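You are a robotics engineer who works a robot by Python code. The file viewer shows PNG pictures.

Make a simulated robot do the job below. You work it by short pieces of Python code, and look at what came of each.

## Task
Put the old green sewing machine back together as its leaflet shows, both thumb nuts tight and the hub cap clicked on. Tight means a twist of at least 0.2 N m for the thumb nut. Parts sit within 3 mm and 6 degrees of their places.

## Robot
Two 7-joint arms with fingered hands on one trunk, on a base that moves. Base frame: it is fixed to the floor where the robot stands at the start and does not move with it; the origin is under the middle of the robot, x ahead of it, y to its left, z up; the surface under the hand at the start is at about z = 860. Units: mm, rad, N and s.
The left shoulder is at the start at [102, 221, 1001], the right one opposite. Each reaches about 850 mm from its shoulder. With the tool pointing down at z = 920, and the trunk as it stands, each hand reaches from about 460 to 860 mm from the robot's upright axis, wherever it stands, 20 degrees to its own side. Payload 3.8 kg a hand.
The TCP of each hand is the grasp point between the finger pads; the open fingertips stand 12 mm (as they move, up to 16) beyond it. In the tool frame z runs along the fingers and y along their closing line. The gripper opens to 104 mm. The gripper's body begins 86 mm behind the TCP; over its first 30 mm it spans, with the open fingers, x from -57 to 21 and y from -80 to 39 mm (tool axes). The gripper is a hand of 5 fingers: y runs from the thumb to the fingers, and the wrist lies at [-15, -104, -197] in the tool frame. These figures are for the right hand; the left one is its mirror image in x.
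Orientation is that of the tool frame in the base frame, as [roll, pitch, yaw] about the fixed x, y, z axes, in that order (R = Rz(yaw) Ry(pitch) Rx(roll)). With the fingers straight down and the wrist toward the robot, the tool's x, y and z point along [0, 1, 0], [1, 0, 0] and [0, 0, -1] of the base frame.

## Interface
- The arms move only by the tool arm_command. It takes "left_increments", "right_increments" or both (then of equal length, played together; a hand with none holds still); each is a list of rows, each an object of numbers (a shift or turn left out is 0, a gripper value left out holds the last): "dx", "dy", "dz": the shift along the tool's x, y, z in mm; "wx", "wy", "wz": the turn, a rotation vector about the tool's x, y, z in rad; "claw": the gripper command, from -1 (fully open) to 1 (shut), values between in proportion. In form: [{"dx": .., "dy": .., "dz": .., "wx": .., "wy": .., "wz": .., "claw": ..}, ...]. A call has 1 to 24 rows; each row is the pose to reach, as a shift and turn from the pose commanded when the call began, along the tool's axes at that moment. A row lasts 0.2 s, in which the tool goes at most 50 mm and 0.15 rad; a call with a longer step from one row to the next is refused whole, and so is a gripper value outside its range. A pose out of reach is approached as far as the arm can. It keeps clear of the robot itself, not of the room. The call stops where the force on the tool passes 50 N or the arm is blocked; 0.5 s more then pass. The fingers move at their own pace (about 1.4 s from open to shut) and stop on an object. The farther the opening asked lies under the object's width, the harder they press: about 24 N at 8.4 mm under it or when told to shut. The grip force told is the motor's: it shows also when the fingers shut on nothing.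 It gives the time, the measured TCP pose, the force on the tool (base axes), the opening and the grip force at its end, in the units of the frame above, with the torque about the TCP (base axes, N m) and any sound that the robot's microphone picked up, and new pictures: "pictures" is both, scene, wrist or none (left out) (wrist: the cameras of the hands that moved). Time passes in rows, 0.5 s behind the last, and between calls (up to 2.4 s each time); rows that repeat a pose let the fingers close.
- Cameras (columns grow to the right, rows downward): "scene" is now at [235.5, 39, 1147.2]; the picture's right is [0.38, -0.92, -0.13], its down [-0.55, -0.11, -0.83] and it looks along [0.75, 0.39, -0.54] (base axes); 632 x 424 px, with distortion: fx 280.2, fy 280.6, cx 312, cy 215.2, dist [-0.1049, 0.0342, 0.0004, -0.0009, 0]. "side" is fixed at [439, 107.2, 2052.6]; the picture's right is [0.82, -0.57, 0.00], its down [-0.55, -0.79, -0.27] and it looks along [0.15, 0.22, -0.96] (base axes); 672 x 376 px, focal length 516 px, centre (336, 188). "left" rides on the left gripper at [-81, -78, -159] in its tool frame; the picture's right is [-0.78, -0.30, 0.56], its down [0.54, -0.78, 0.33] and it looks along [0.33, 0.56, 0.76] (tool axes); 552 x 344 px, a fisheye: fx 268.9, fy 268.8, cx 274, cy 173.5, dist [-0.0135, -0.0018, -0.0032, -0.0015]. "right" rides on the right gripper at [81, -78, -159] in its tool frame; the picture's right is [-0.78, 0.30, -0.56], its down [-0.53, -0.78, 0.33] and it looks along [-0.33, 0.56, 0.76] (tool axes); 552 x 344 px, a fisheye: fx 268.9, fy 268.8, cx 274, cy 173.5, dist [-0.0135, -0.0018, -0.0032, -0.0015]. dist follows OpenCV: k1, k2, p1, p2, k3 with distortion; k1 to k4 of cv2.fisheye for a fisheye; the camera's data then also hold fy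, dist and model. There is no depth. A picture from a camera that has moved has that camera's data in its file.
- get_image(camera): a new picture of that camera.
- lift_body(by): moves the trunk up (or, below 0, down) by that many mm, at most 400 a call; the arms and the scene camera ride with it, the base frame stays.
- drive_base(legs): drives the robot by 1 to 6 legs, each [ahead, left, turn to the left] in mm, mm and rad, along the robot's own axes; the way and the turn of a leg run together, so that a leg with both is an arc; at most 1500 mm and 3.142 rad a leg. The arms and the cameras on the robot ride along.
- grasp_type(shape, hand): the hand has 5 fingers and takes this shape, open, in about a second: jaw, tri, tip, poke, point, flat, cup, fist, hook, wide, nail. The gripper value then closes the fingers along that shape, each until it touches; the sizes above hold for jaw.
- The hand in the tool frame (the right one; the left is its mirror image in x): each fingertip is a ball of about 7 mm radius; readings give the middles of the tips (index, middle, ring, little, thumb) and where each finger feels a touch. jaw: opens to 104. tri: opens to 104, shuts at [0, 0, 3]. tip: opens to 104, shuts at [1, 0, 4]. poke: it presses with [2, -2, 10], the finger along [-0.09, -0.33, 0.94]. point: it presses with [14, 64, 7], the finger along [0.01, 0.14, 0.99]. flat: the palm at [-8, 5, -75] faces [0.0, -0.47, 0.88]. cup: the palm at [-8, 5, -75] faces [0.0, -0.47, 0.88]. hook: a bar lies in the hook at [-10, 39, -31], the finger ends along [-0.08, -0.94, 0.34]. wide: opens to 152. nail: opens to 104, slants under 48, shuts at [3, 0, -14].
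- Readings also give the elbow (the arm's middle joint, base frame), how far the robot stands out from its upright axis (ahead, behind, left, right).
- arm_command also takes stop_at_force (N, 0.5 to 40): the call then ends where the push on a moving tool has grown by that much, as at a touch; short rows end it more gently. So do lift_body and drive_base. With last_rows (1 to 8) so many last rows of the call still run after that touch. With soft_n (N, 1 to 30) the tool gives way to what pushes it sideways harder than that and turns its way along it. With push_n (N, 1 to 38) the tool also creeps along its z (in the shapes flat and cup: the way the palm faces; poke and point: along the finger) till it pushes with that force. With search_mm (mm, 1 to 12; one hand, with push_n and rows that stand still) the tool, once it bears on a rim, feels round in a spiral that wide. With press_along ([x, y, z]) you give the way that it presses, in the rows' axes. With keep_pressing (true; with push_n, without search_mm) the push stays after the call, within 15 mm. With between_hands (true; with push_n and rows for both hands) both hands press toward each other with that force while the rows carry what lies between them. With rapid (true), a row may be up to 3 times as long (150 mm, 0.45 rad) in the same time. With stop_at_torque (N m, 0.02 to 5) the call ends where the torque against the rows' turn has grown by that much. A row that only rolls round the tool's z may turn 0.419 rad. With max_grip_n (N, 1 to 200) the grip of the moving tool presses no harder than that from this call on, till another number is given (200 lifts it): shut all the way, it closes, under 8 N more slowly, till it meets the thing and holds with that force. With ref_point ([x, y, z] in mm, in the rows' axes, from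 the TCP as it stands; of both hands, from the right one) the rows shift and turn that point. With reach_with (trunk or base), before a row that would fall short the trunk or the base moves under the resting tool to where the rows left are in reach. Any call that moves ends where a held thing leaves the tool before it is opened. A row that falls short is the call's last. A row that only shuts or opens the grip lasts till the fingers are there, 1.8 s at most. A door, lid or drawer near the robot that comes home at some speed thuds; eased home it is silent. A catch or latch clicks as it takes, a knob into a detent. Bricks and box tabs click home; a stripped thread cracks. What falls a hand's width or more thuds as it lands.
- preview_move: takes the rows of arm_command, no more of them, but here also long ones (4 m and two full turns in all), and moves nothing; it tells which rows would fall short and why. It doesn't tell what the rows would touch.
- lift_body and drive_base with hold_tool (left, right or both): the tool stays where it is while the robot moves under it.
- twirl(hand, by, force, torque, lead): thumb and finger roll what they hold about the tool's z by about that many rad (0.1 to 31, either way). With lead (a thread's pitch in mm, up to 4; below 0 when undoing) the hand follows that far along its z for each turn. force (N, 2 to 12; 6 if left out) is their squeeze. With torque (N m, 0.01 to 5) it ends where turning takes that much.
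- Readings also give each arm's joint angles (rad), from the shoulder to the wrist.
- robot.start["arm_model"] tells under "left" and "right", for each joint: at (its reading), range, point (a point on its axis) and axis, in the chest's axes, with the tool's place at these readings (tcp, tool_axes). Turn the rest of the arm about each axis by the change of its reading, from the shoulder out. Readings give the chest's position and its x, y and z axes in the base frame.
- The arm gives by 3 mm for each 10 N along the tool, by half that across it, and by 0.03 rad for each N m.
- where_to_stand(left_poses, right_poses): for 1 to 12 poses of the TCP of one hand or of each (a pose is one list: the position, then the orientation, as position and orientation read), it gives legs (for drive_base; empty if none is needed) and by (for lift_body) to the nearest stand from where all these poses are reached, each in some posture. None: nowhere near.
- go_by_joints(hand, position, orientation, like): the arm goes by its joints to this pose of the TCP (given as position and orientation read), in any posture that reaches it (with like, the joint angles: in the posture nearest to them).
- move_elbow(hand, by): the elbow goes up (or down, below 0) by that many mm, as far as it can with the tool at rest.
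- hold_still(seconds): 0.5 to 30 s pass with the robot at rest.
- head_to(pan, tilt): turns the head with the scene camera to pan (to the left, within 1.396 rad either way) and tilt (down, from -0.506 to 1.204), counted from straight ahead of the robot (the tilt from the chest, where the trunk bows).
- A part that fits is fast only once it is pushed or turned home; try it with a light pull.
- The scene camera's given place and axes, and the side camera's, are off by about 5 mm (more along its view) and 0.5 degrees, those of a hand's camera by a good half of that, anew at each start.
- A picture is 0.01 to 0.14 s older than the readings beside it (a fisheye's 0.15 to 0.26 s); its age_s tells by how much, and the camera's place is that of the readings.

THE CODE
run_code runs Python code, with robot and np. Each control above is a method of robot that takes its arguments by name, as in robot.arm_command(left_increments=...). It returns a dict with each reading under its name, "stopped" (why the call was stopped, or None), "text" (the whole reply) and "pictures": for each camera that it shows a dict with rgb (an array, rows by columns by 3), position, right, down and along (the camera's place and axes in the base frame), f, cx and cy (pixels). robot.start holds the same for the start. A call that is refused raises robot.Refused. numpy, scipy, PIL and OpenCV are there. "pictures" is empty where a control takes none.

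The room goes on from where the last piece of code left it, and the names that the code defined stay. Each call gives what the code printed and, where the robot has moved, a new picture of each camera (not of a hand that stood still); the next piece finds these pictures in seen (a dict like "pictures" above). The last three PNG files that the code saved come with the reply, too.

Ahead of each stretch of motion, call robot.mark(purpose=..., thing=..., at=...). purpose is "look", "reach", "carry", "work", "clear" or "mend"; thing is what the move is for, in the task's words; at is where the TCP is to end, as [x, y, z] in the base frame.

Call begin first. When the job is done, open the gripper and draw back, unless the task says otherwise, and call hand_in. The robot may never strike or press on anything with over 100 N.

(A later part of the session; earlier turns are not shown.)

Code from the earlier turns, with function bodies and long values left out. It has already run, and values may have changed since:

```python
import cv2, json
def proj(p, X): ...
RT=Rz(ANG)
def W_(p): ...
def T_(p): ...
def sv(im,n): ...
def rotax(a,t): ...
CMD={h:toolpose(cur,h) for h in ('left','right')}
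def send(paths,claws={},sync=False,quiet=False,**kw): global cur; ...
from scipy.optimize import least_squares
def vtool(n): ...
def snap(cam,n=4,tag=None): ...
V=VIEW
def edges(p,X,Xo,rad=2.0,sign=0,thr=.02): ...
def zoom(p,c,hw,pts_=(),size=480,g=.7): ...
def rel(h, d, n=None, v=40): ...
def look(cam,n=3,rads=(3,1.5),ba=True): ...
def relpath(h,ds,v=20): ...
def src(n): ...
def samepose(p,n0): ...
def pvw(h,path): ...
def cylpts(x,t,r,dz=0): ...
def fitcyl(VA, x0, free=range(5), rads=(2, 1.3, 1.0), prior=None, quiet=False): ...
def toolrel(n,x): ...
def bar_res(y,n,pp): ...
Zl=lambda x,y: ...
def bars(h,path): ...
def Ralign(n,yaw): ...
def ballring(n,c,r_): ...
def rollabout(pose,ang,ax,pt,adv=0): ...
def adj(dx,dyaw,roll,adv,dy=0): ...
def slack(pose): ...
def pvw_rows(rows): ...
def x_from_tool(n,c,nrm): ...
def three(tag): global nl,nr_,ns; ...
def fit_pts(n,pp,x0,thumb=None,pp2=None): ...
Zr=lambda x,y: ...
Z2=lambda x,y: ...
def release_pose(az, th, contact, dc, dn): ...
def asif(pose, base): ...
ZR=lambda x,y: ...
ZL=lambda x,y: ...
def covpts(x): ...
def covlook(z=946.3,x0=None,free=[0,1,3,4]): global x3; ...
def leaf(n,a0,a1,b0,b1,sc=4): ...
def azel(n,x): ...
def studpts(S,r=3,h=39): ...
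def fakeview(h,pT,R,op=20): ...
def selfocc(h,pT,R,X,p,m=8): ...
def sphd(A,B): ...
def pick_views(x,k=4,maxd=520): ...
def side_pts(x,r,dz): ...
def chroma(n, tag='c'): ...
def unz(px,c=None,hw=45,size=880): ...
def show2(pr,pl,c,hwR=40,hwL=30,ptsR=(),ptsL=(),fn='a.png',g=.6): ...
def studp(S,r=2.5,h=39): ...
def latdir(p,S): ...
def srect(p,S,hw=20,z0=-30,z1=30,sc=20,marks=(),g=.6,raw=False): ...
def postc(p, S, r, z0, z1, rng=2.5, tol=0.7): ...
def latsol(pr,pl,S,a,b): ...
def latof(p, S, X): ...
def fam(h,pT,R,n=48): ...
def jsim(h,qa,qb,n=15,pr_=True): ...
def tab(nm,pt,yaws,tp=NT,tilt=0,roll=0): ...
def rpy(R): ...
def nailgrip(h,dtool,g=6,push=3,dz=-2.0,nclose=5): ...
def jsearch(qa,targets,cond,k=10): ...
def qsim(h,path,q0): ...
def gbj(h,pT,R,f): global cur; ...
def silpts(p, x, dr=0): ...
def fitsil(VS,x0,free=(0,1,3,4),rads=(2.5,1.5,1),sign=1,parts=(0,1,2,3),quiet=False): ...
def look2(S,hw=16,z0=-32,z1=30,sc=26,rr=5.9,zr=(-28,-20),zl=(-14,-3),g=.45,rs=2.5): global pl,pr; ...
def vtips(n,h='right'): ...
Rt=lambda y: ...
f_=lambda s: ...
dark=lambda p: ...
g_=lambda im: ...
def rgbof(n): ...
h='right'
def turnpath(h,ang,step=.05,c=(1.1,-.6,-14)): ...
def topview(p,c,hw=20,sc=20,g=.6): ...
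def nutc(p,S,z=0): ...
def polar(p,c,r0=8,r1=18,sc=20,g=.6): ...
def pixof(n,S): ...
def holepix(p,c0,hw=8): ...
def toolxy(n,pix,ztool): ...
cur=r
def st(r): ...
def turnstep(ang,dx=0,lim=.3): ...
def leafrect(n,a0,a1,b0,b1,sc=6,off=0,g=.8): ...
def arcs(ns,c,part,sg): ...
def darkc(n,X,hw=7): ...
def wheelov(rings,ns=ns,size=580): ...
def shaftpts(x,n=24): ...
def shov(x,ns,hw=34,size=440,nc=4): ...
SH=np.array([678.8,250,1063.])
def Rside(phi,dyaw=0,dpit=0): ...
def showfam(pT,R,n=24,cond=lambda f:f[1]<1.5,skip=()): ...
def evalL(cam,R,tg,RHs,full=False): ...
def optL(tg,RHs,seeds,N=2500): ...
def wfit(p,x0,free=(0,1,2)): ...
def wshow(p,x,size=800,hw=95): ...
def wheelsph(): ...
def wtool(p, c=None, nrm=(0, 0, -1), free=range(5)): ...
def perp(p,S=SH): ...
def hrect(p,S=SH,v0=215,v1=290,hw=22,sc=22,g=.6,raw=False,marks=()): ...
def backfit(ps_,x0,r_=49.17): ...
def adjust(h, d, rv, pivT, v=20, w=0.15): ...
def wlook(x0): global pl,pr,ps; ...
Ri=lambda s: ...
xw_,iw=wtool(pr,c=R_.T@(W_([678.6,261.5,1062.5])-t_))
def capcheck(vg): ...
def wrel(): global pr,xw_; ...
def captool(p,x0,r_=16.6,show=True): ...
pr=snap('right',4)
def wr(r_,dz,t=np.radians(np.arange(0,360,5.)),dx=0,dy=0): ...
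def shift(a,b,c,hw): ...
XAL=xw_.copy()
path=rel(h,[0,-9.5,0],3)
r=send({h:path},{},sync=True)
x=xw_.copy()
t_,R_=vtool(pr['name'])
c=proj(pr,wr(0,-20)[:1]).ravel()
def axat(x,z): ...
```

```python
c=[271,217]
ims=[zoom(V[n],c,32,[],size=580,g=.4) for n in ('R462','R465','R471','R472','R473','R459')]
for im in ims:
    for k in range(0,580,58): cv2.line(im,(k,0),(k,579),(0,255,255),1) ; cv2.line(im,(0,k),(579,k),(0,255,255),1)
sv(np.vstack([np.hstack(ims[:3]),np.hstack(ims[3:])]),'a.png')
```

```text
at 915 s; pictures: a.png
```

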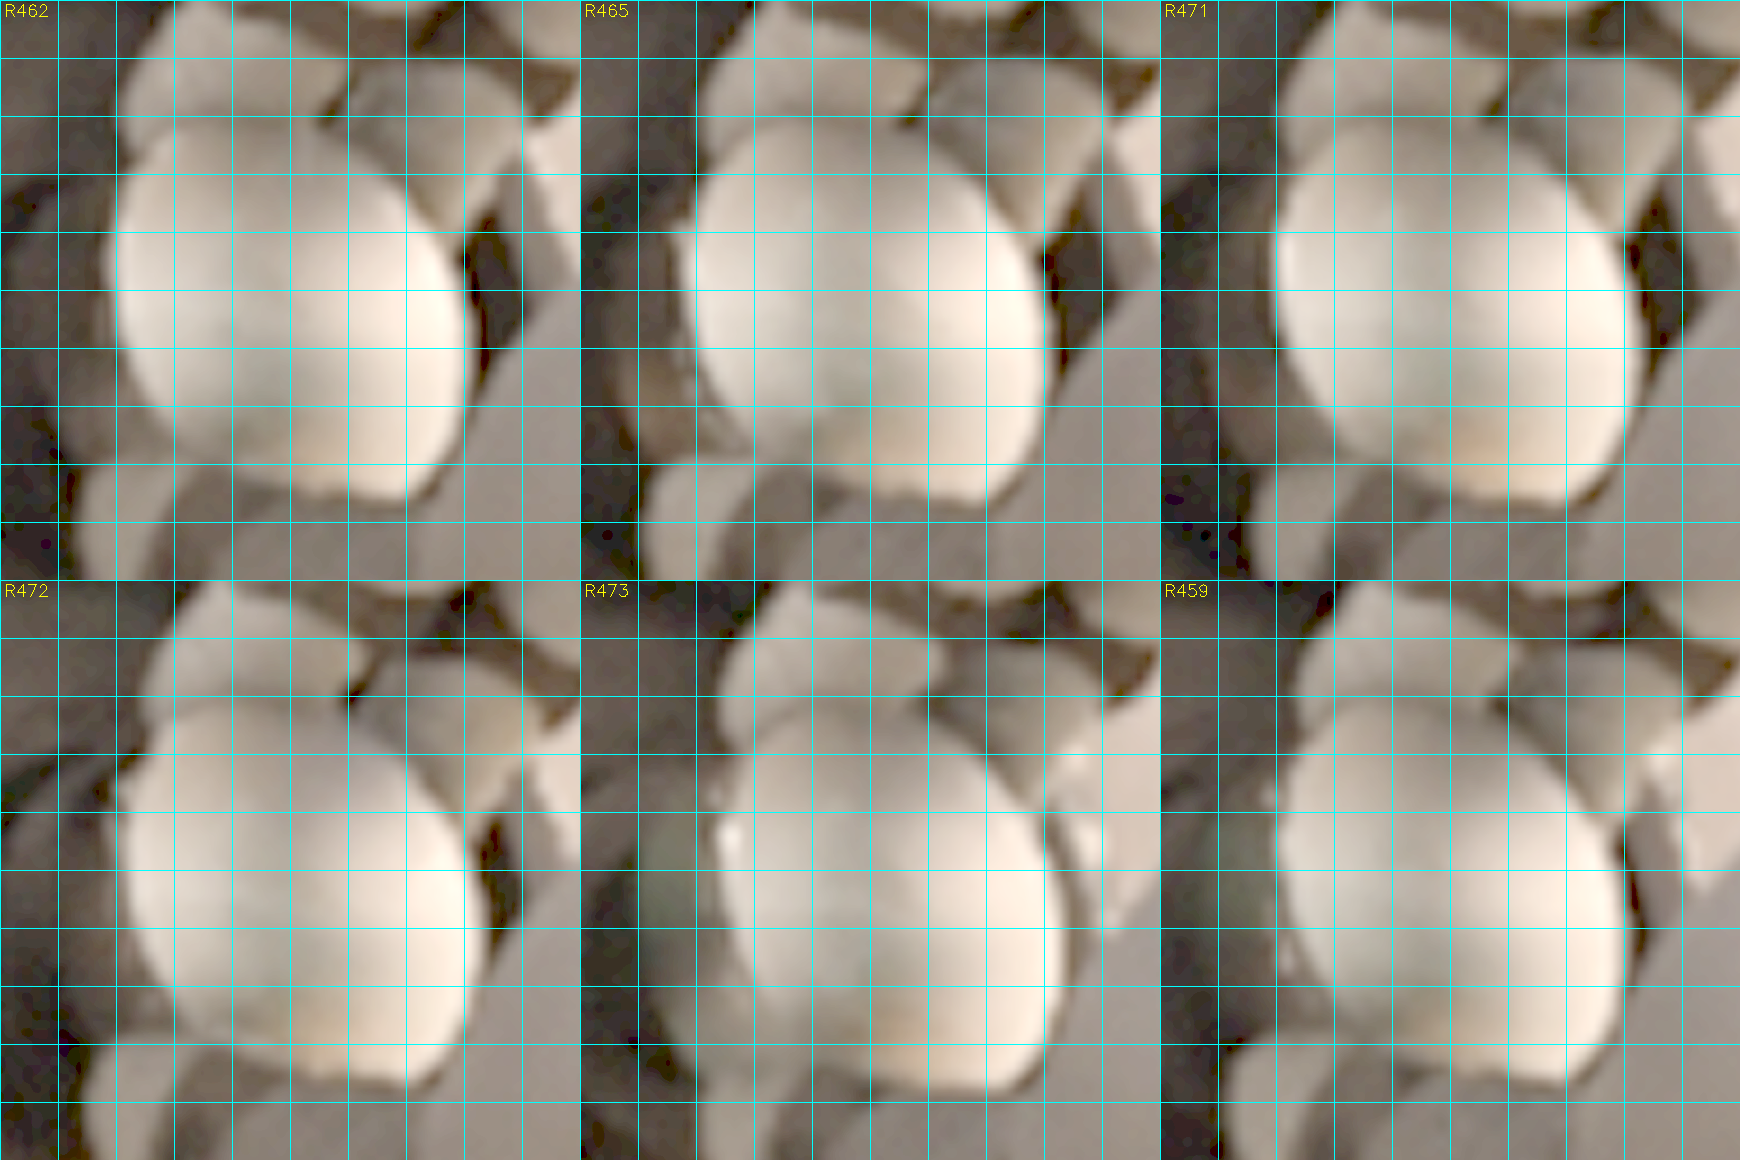

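```python
def capfit(p,x0,r1=17.,hh=12.5,zp=.3,ring2=True):
    t_,R_=vtool(p['name']); x=np.array(x0,float); t=np.radians(np.arange(0,360,3.)); td=np.degrees(t)
    def pts(x,t,r_,dz=0):
        Rm=rotax([1,0,0],np.radians(x[3]))@rotax([0,1,0],np.radians(x[4])); return t_+(x[:3]+np.c_[r_*np.cos(t),r_*np.sin(t),dz+0*t]@Rm.T)@R_.T
    u1=((td<45)|(td>320))|((td>130)&(td<225)); u2=(td<25)|(td>320)
    for rad in (2.5,1.5,1):
        uv,nr,ok=edges(p,pts(x,t,r1),pts(x,t,r1+1),rad,-1); ok&=u1
        uv2,nr2,ok2=edges(p,pts(x,t,17,hh),pts(x,t,18,hh),rad,-1); ok2&=u2&ring2
        f=lambda y:np.r_[((proj(p,pts(y,t[ok],r1))-uv[ok])*nr[ok]).sum(1),((proj(p,pts(y,t[ok2],17,hh))-uv2[ok2])*nr2[ok2]).sum(1) if ok2.any() else [],(y[2]-x0[2])*zp]
        so=least_squares(f,x,loss='cauchy',f_scale=.25); x=so.x
    Rm=rotax([1,0,0],np.radians(x[3]))@rotax([0,1,0],np.radians(x[4])); mo=x[:3]+Rm@[0,0,hh]
    print(p['name'],'edge',x.round(2),'mouth',mo.round(2),'n',ok.sum(),ok2.sum(),'med %.2f'%np.median(np.abs(so.fun)))
    return x,mo,zoom(p,[268,218],36,[pts(x,t[::2],r1),pts(x,t[::2],17,hh),pts(x,t[ok],r1)],size=580,g=.4)
pa=snap('right',12); V['R473']['rgb']=pa['rgb']
a=capfit(V['R468'],[0,-1,-4.9,2,0],zp=3); b=capfit(V['R472'],[-.5,-.3,-6.3,1.7,0],zp=3,ring2=False); c=capfit(V['R473'],[-1,-.3,-6.3,1.7,3],zp=3)
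sv(np.hstack([a[2],b[2],c[2]]),'a.png')
```

```text
view R474
R468 edge [ 0.88 -0.92 -6.6   2.47 -3.03] mouth [ 0.22 -1.46  5.87] n 55 19 med 0.19
R472 edge [-0.66  0.18 -6.3   3.84 -1.71] mouth [-1.03 -0.66  6.17] n 53 0 med 0.19
R473 edge [-1.75 -0.13 -6.29  5.25  1.31] mouth [-1.46 -1.28  6.15] n 53 20 med 0.14
at 915 s; pictures: a.png
```

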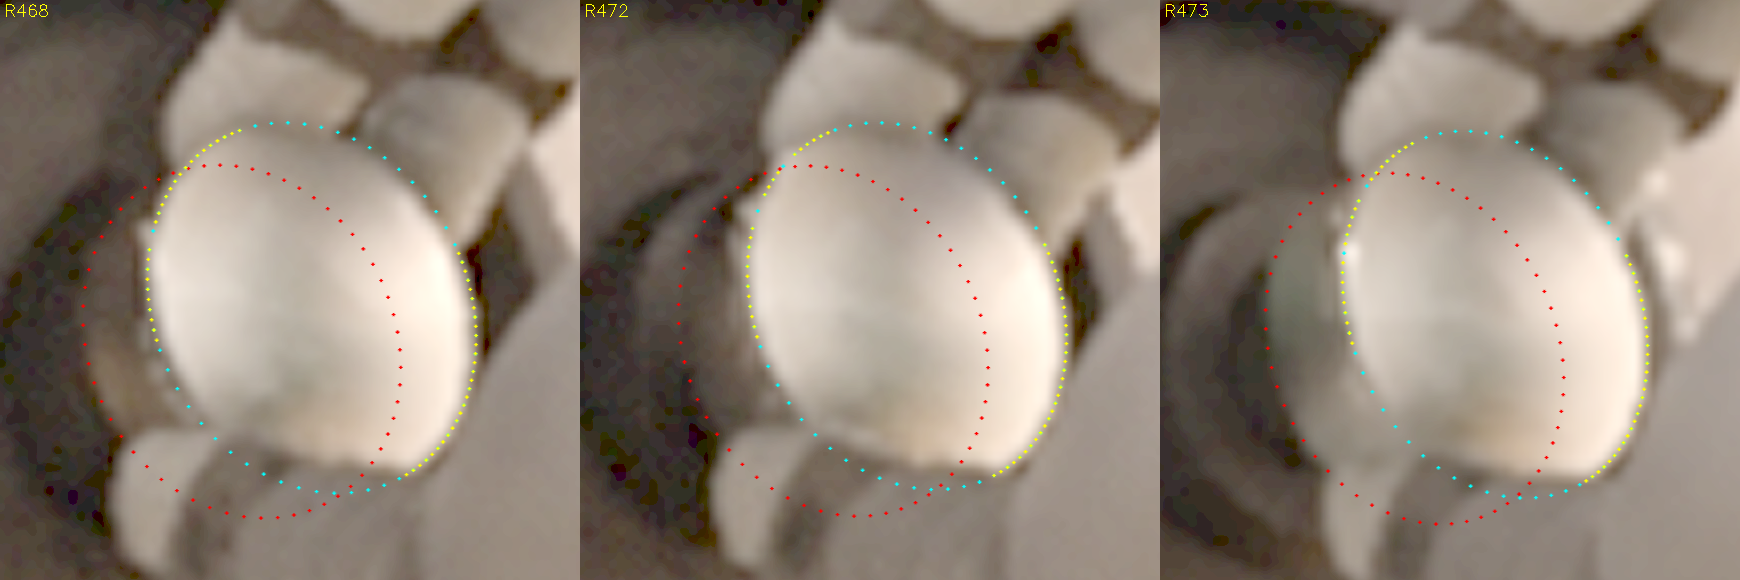

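```python
Rt=RT.T@CMD[h][1]; lat_=Rt@np.array([.9,1.0,0]); print(lat_)
robot.mark(purpose='carry',thing='hub cap',at=W_([675.2,249,1062.3]).tolist())
path=relpath(h,[lat_+[0,2.5,0],lat_+[0,15.5,0]],v=12)
r=send({h:path},{},sync=True,stop_at_force=5); print(r.get('right_touch'))
wrel(); x=xw_.copy(); c=capfit(pr,[-1,-.3,-6.3,3,0],zp=3); print('axis',axat(x,6),'boss top z',x[2]-14.4,'shoulder',x[2]-4.6)
sv(c[2],'a.png')
```

```text
[-0.16 -0.03  1.34]
right t=917.1 T [ 675.28  241.74 1063.  ] yaw -2.3 z [0.01 1.   0.02] F [ 0.6  -1.88 -0.9 ] Tq [-0.01 -0.01  0.  ] open 19.2 grip 24.4 stop: stopped in row 7 (right hand): the force on the tool changed by as much as was asked; the commanded pose now lies on the row's line, as far along as the tool got | cmd-meas [-0.08  8.17 -0.66] 0.29
    {'right_touch': [[8.4, 14.0, 2.6], [-5.8, 16.1, 4.4], None, None, [-1.6, -16.2, 2.4]], "right joints allow a turn about the tool's z of": [1.396, -4.014], 'stopped in row 7 (right hand)': "the force on the tool changed by as much as was asked; the commanded pose now lies on the row's line, as far along as the tool got"}
[[8.4, 14.0, 2.6], [-5.8, 16.1, 4.4], None, None, [-1.6, -16.2, 2.4]]
view R475
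 tcp [ 675.65  242.27 1063.12] cmd-act [-0.37 -0.53 -0.12] tilt [  7.48 999.71] pts 4 crv 0
wheel in tool [-1.92 -2.49 19.9   1.67 -0.16] n 74 med 0.11
R475 edge [ 0.48  0.03 -6.3   0.59 -5.22] mouth [-0.66 -0.09  6.15] n 49 4 med 0.17
axis [-1.88 -2.08  6.  ] boss top z 5.498439100557755 shoulder 15.298439100557756
at 917 s; pictures: scene, right, side, b.png, a.png
```

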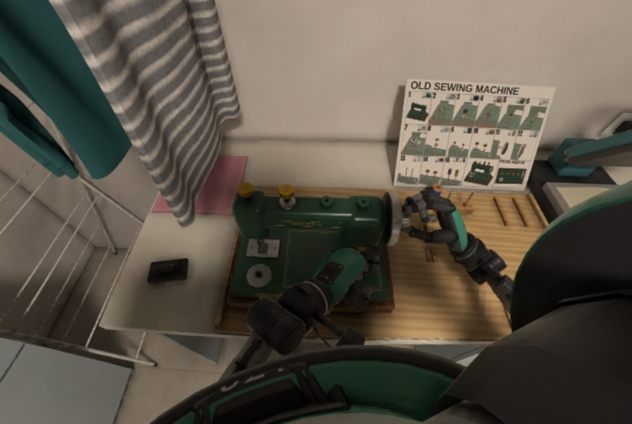

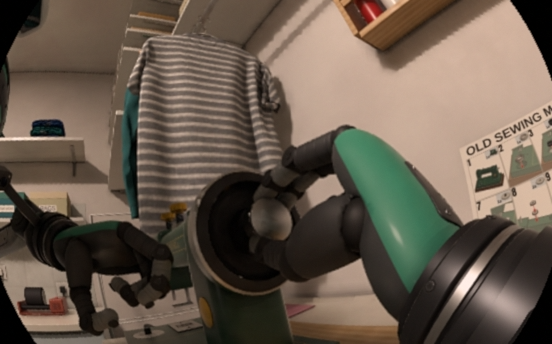

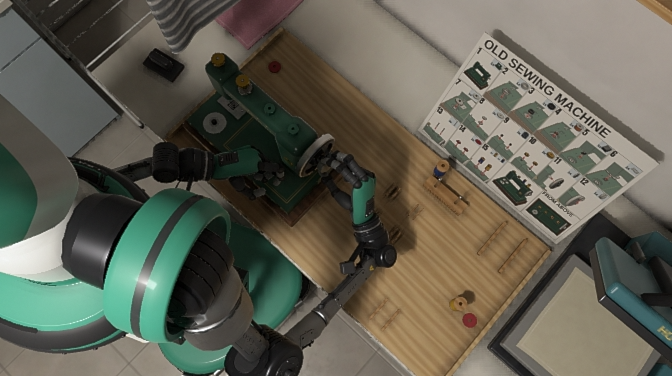

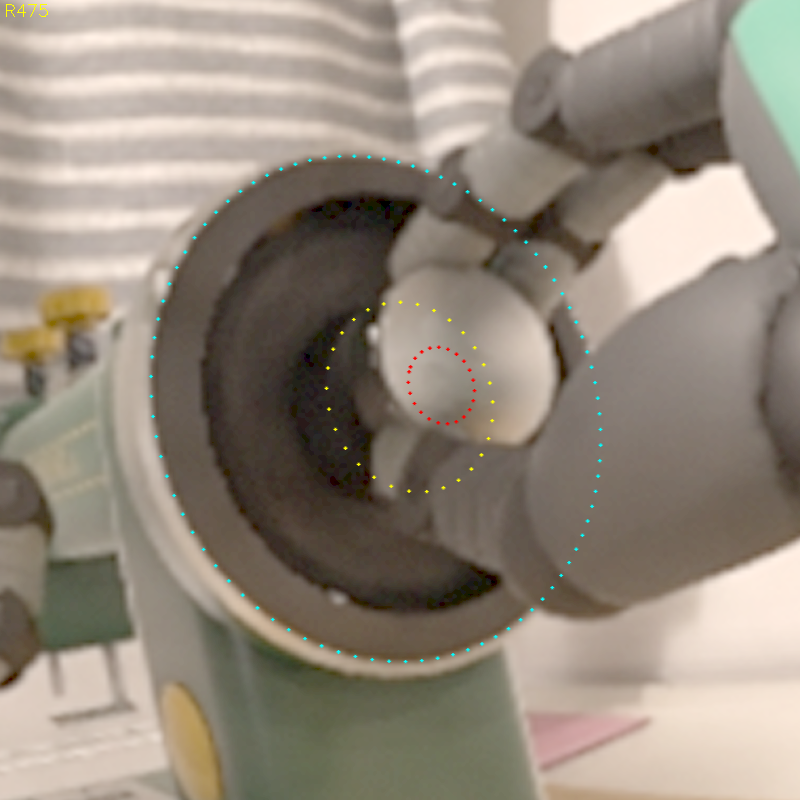

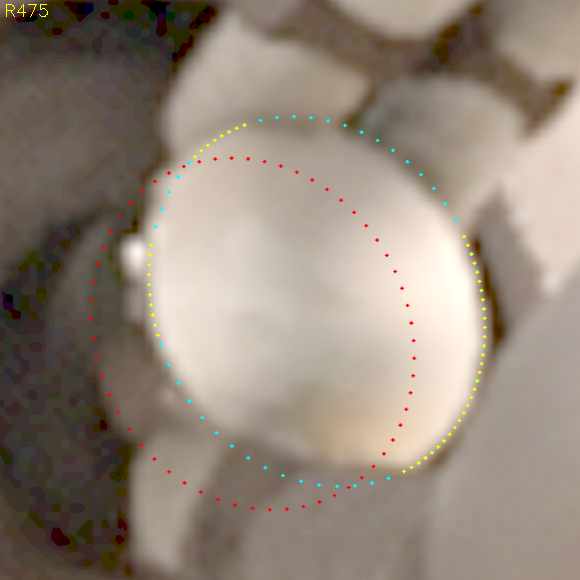

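```python
Rt=RT.T@CMD[h][1]; lat_=Rt@np.array([-1.5,-2.0,0]); print(lat_)
path=rel(h,lat_,5); path=path+[path[-1]]*5
r=send({h:path},{},sync=True,push_n=6); print(r.get('right_touch'),T_(r['right_mean force']))
wrel(); x=xw_.copy(); c=capfit(pr,[-1,-.3,-6.3,3,0],zp=3); print('axis',axat(x,6),'boss top z',x[2]-14.4,'shoulder',x[2]-4.6)
sv(c[2],'a.png')
```

```text
[ 0.08  0.06 -2.5 ]
right t=919.6 T [ 676.03  243.72 1061.8 ] yaw -2.5 z [0.01 1.   0.02] F [ 1.91 -5.15  2.6 ] Tq [ 0.01 -0.01 -0.06] open 19.8 grip 24.1 stop: None | cmd-meas [-0.68 -1.93 -1.3 ] 0.13
    {'left_mean force': [0.11, 0.12, 0.02], 'right_mean force': [2.01, -4.65, 1.28], 'right_touch': [[8.8, 14.7, 3.2], [-6.7, 15.6, 2.5], None, None, [-0.2, -16.1, 2.7]], "right joints allow a turn about the tool's z of": [1.396, -4.014]}
[[8.8, 14.7, 3.2], [-6.7, 15.6, 2.5], None, None, [-0.2, -16.1, 2.7]] [ 0.93 -4.98  1.28]
view R476
 tcp [ 676.08  244.28 1061.14] cmd-act [-0.04 -0.56  0.66] tilt [  9.4  999.65] pts 4 crv 0
wheel in tool [-0.62 -1.22 18.35  1.78  0.32] n 68 med 0.10
R476 edge [-1.67  3.14 -6.29  1.23  8.44] mouth [0.16 2.87 6.08] n 36 18 med 0.17
axis [-0.69 -0.84  6.  ] boss top z 3.945504815542394 shoulder 13.745504815542395
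at 920 s; pictures: scene, side, b.png, a.png
```

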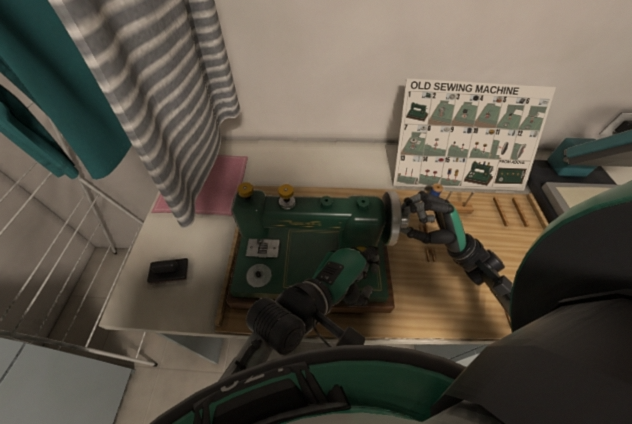

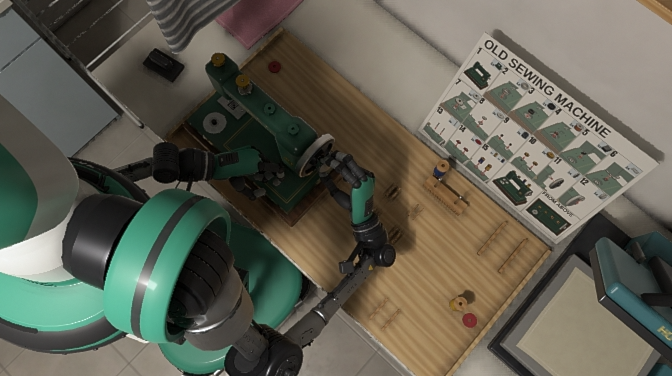

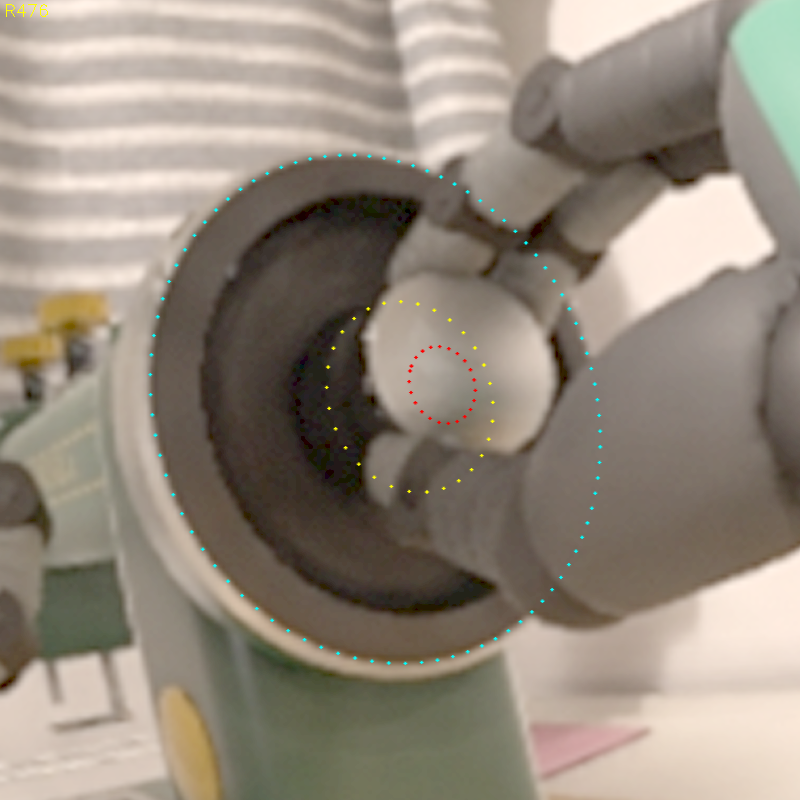

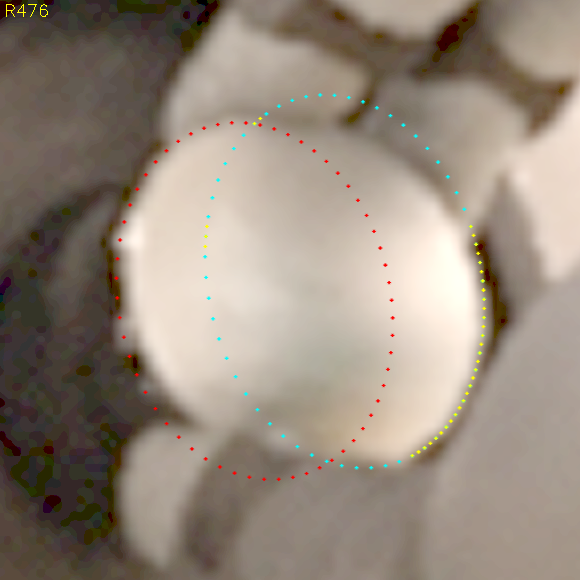

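```python
pa=snap('right',12); V['R476']['rgb']=pa['rgb']; p=V['R476']
c1=capfit(p,[2,-.3,-6.3,0,-15],zp=3,ring2=False); c2=capfit(p,[2,-.3,-6.3,-3,-20],zp=3,ring2=False)
t_,R_=vtool('R476'); x=xw_.copy(); Rm=rotax([1,0,0],np.radians(x[3]))@rotax([0,1,0],np.radians(x[4]))
sv(np.hstack([c1[2],c2[2],zoom(p,[268,218],36,[wr(11.7,-14.4),wr(18,-4.6)],size=580,g=.3)]),'a.png')
ps=snap('scene',6); pl=snap('left',6); samepose(pl,'L429')
sv(np.hstack([hrect(ps,SH,220,260,24,18),hrect(pl,SH,220,260,24,18)]),'b.png')
print(perp(ps,SH),perp(pl,SH))
```

```text
view R477
R476 edge [  2.55  -0.81  -6.34  -3.95 -17.14] mouth [-1.14  0.01  5.57] n 54 0 med 0.24
R476 edge [  2.55  -0.81  -6.34  -4.02 -17.14] mouth [-1.13  0.03  5.57] n 54 0 med 0.23
view S478
view L479
[ 0.81 -0.    0.59] [ 0.31 -0.    0.95]
at 920 s; pictures: a.png, b.png
```

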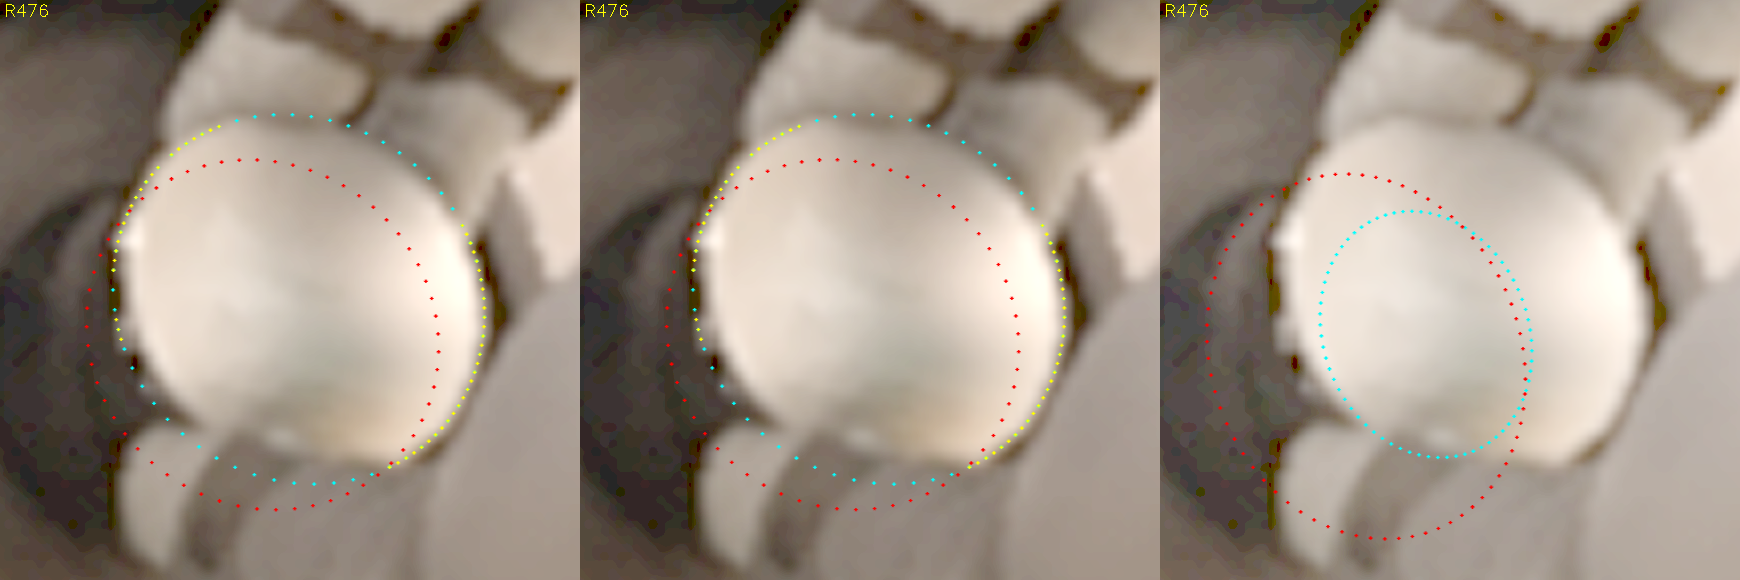

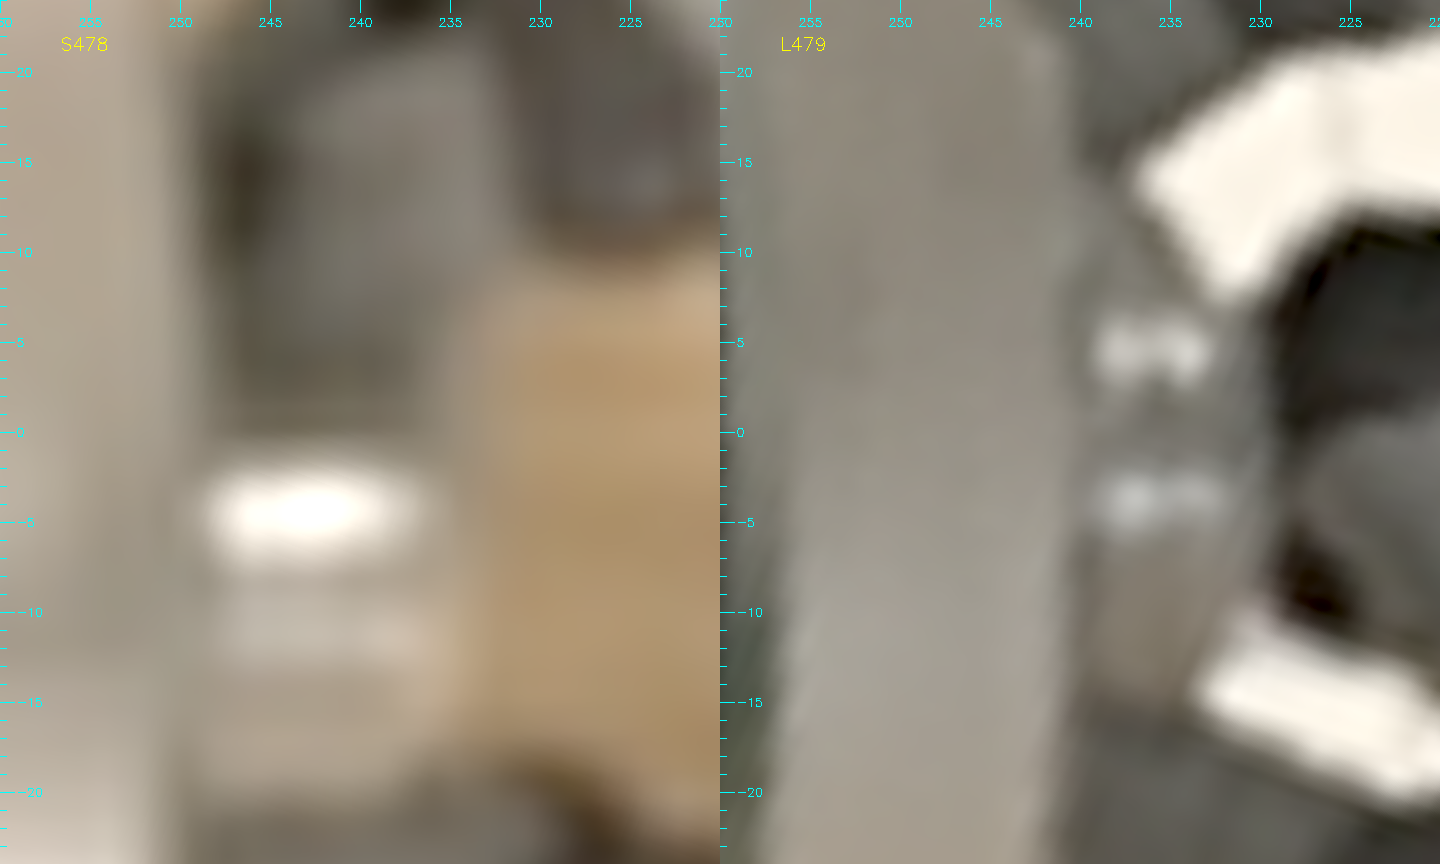

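```python
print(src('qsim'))
Rt=RT.T@CMD[h][1]; pT=T_(CMD[h][0])
rv=Rt@np.array([3.5,11.5,0]); piv=pT+Rt@np.array([-1.1,0,5.6]); print(rv,piv)
path=adjust(h,[0,-5.5,0],rv,piv,v=15,w=.2); print(len(path))
out=qsim(h,path,np.array(cur['right_joint angles'])); print(out[0][-1].round(2),out[1:])
```

```text
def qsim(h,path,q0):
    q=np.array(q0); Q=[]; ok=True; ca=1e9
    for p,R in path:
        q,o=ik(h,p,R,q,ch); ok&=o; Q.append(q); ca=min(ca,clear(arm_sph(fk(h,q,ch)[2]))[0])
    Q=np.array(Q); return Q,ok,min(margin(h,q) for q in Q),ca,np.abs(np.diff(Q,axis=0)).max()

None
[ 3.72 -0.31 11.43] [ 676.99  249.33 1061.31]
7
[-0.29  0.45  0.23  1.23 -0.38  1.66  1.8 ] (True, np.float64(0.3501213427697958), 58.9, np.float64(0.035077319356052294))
at 920 s; pictures: none, as the robot has not moved
```

```python
robot.mark(purpose='mend',thing='hub cap',at=W_([678,239,1061]).tolist())
path=adjust(h,[0,-6.5,0],rv,piv,v=15,w=.2)
r=send({h:path},{},sync=True); print(r.get('right_touch'))
def wrel2(x0):
    global pr,xw_
    pr=look('right',8,ba=False); t_,R_=vtool(pr['name']); p=pr
    nv=R_.T@W_([0,1,0]); x=np.r_[R_.T@(W_([675.6,262.2,1060.8])-t_),np.degrees(-np.arcsin(nv[1])),np.degrees(np.arctan2(nv[0],nv[2]))]; t=np.radians(np.arange(0,360,4.))
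    def pts(x,t,r_=49.17,dz=0):
        Rm=rotax([1,0,0],np.radians(x[3]))@rotax([0,1,0],np.radians(x[4])); return t_+(x[:3]+np.c_[r_*np.cos(t),r_*np.sin(t),dz+0*t]@Rm.T)@R_.T
    for rad in (4,2.5,1.5,1):
        uv,nr,ok=edges(p,pts(x,t),pts(x,t,50.2),rad,1)
        so=least_squares(lambda y:((proj(p,pts(y,t[ok]))-uv[ok])*nr[ok]).sum(1),x,loss='cauchy',f_scale=.25); x=so.x
    print('wheel in tool',x.round(2),'n',ok.sum(),'med %.2f'%np.median(np.abs(so.fun))); xw_=x
    Rm=rotax([1,0,0],np.radians(x[3]))@rotax([0,1,0],np.radians(x[4])); bt=x[:3]+Rm@[0,0,-14.4]; print('boss top in tool',bt.round(2))
    c=capfit(p,x0,zp=3,ring2=False); print('mouth rel boss top (wheel axes)',(Rm.T@(c[1]-bt)).round(2),'tilt rel',(c[0][3:]-x[3:]).round(1))
    sv(np.hstack([zoom(p,proj(p,pts(x,t).mean(0)).ravel(),95,[pts(x,t),pts(x,t[::4],11.7,-14.4),pts(x,t[::3],18,-4.6)],size=580,g=.45),c[2],zoom(p,[268,218],36,[],size=580,g=.35)]),'a.png')
    return x,bt,c
x,bt,c=wrel2([2,-.8,-6.3,-2,-14])
ps=snap('scene',6); pl=snap('left',6); samepose(pl,'L429')
sv(np.hstack([hrect(ps,SH,220,260,24,18),hrect(pl,SH,220,260,24,18)]),'b.png')
```

```text
right t=921.5 T [ 678.57  239.97 1059.7 ] yaw 3.6 z [-0.19  0.98  0.09] F [1.69 1.56 0.8 ] Tq [-0.    0.04 -0.02] open 19.7 grip 24.0 stop: None | cmd-meas [-1.4  -2.84  1.73] 0.2
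    {'right_touch': [[8.8, 15.2, 3.3], [-5.7, 16.9, 4.5], None, None, [-0.6, -16.1, 3.2]], "right joints allow a turn about the tool's z of": [1.571, -0.524]}
[[8.8, 15.2, 3.3], [-5.7, 16.9, 4.5], None, None, [-0.6, -16.1, 3.2]]
view R480
 tcp [ 678.54  240.05 1060.  ] cmd-act [ 0.03 -0.08 -0.3 ] tilt [-190.94  977.53] pts 2 crv 0
wheel in tool [ -3.06   0.47  19.98  -2.33 -11.17] n 62 med 0.08
boss top in tool [-0.27 -0.1   5.87]
R480 edge [  1.68   0.37  -6.3    4.82 -10.61] mouth [-0.62 -0.66  5.94] n 58 0 med 0.23
mouth rel boss top (wheel axes) [-0.33 -0.56  0.12] tilt rel [7.2 0.6]
view S481
view L482
at 921 s; pictures: scene, right, side, a.png, b.png
```

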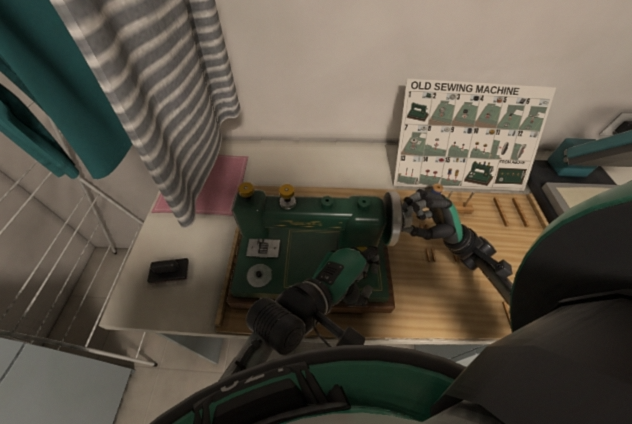

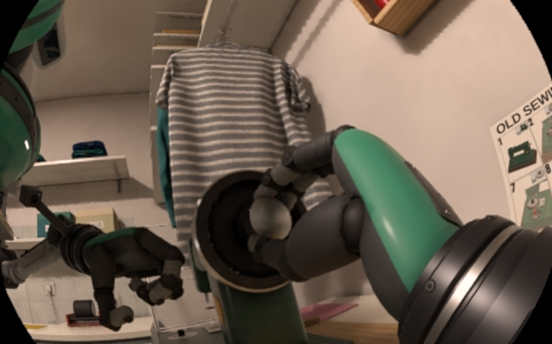

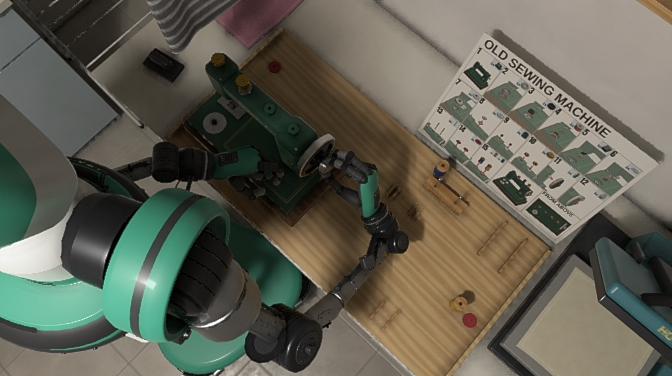

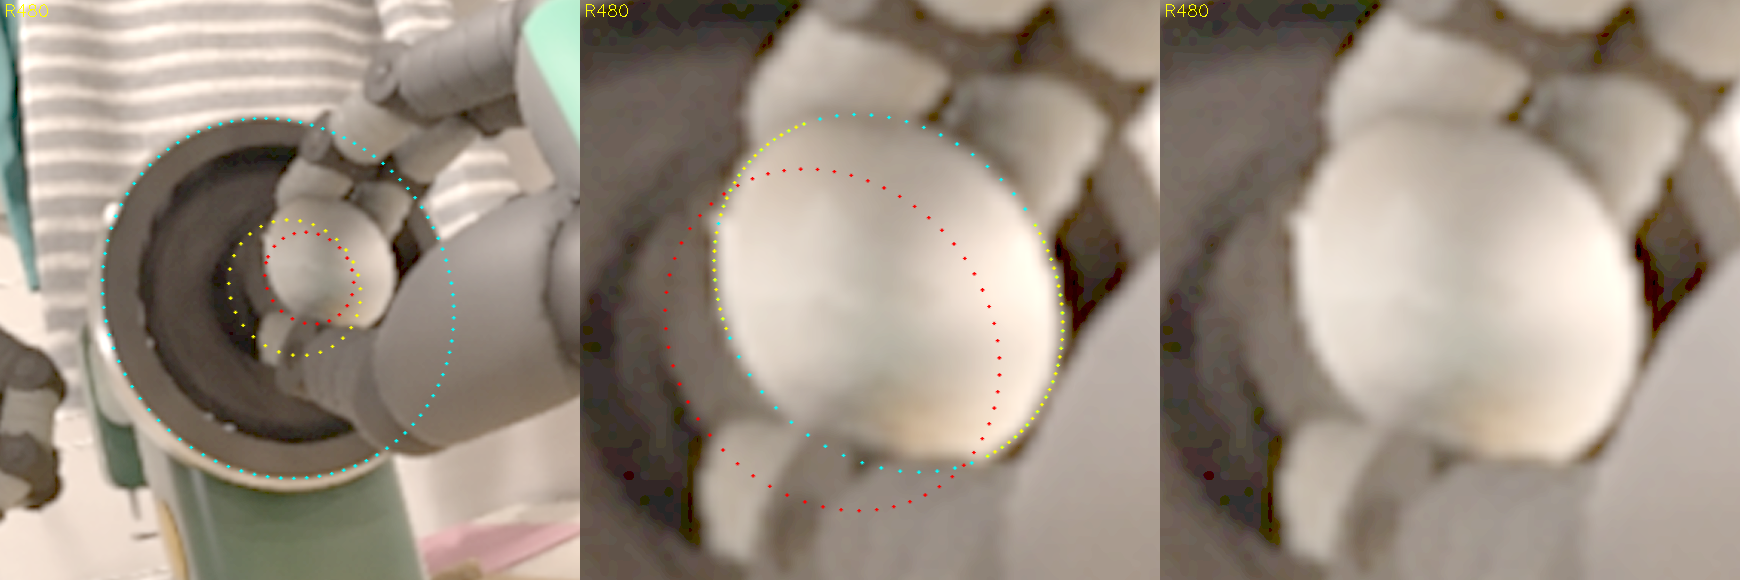

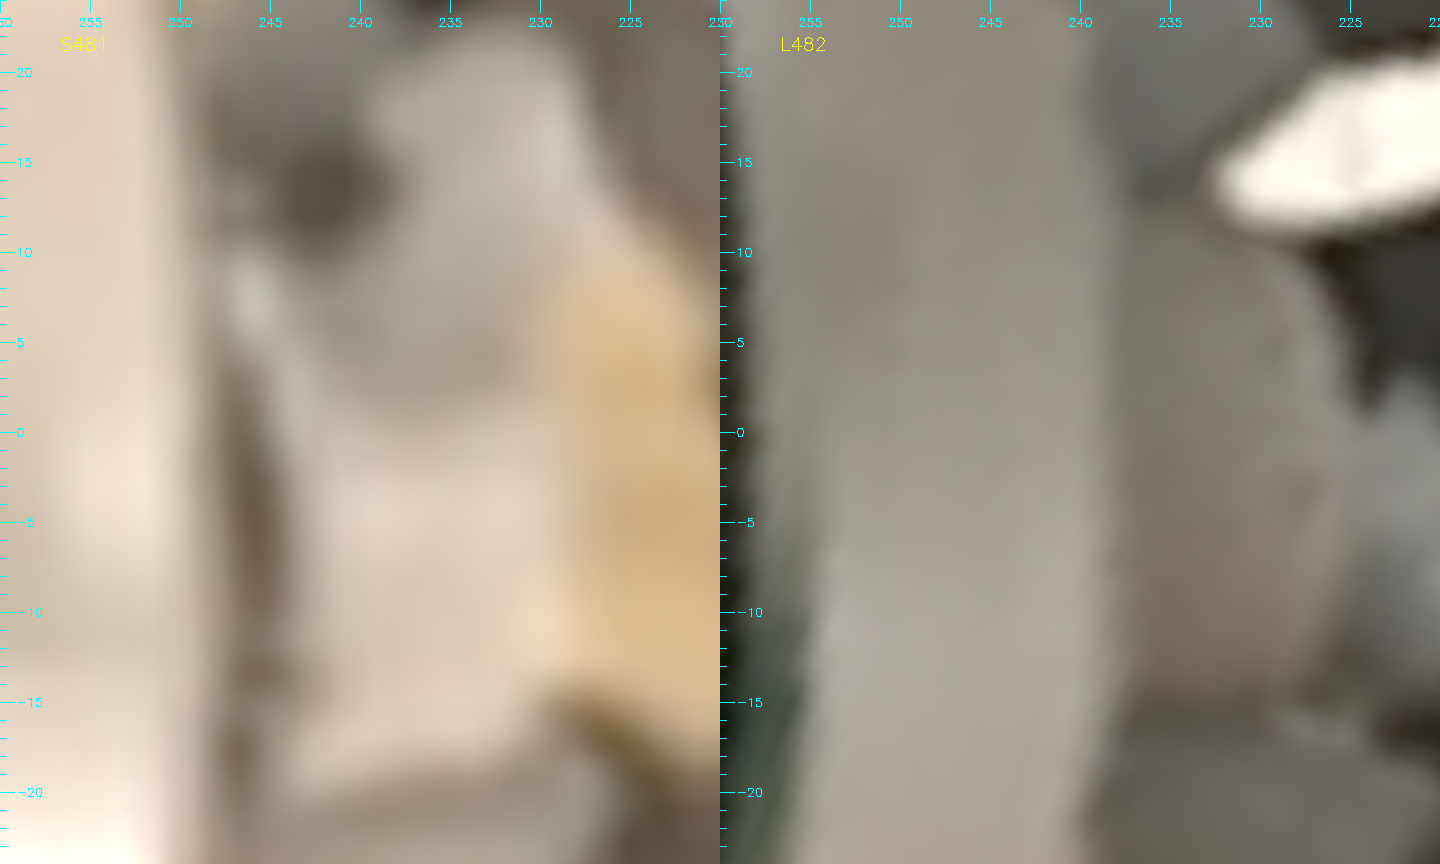

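```python
robot.mark(purpose='carry',thing='hub cap',at=W_([678.2,248,1059.7]).tolist())
path=rel(h,[0,12,0],8)
r=send({h:path},{},sync=True,stop_at_force=7); print(r.get('right_touch'))
x,bt,c=wrel2([1.5,0,-6.3,0,-11])
ps=snap('scene',6); pl=snap('left',6); samepose(pl,'L429')
sv(np.hstack([hrect(ps,SH,220,260,24,18),hrect(pl,SH,220,260,24,18)]),'b.png')
```

```text
right t=923.8 T [ 679.    246.84 1060.5 ] yaw 2.9 z [-0.19  0.98  0.09] F [ 2.65 -2.34  1.4 ] Tq [ 0.03  0.02 -0.05] open 20.4 grip 24.1 stop: stopped in row 8 (right hand): the force on the tool changed by as much as was asked; the commanded pose now lies on the row's line, as far along as the tool got | cmd-meas [-0.43  5.13 -0.8 ] 0.47
    {'right_touch': [[9.1, 15.3, 3.5], [-6.9, 15.7, 4.3], None, None, [-0.1, -16.0, 2.5]], "right joints allow a turn about the tool's z of": [1.571, -0.524], 'stopped in row 8 (right hand)': "the force on the tool changed by as much as was asked; the commanded pose now lies on the row's line, as far along as the tool got"}
[[9.1, 15.3, 3.5], [-6.9, 15.7, 4.3], None, None, [-0.1, -16.0, 2.5]]
view R483
 tcp [ 677.76  247.27 1060.01] cmd-act [ 1.24 -0.43  0.49] tilt [-185.08  978.25] pts 2 crv 0
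wheel in tool [ -1.9   -0.06  14.81  -1.38 -11.35] n 64 med 0.11
boss top in tool [ 0.93 -0.4   0.7 ]
R483 edge [  2.32  -0.73  -6.31  -3.3  -14.53] mouth [-0.82 -0.03  5.77] n 53 0 med 0.16
mouth rel boss top (wheel axes) [-0.72  0.25  5.32] tilt rel [-1.9 -3.2]
view S484
view L485
at 924 s; pictures: scene, right, side, a.png, b.png
```

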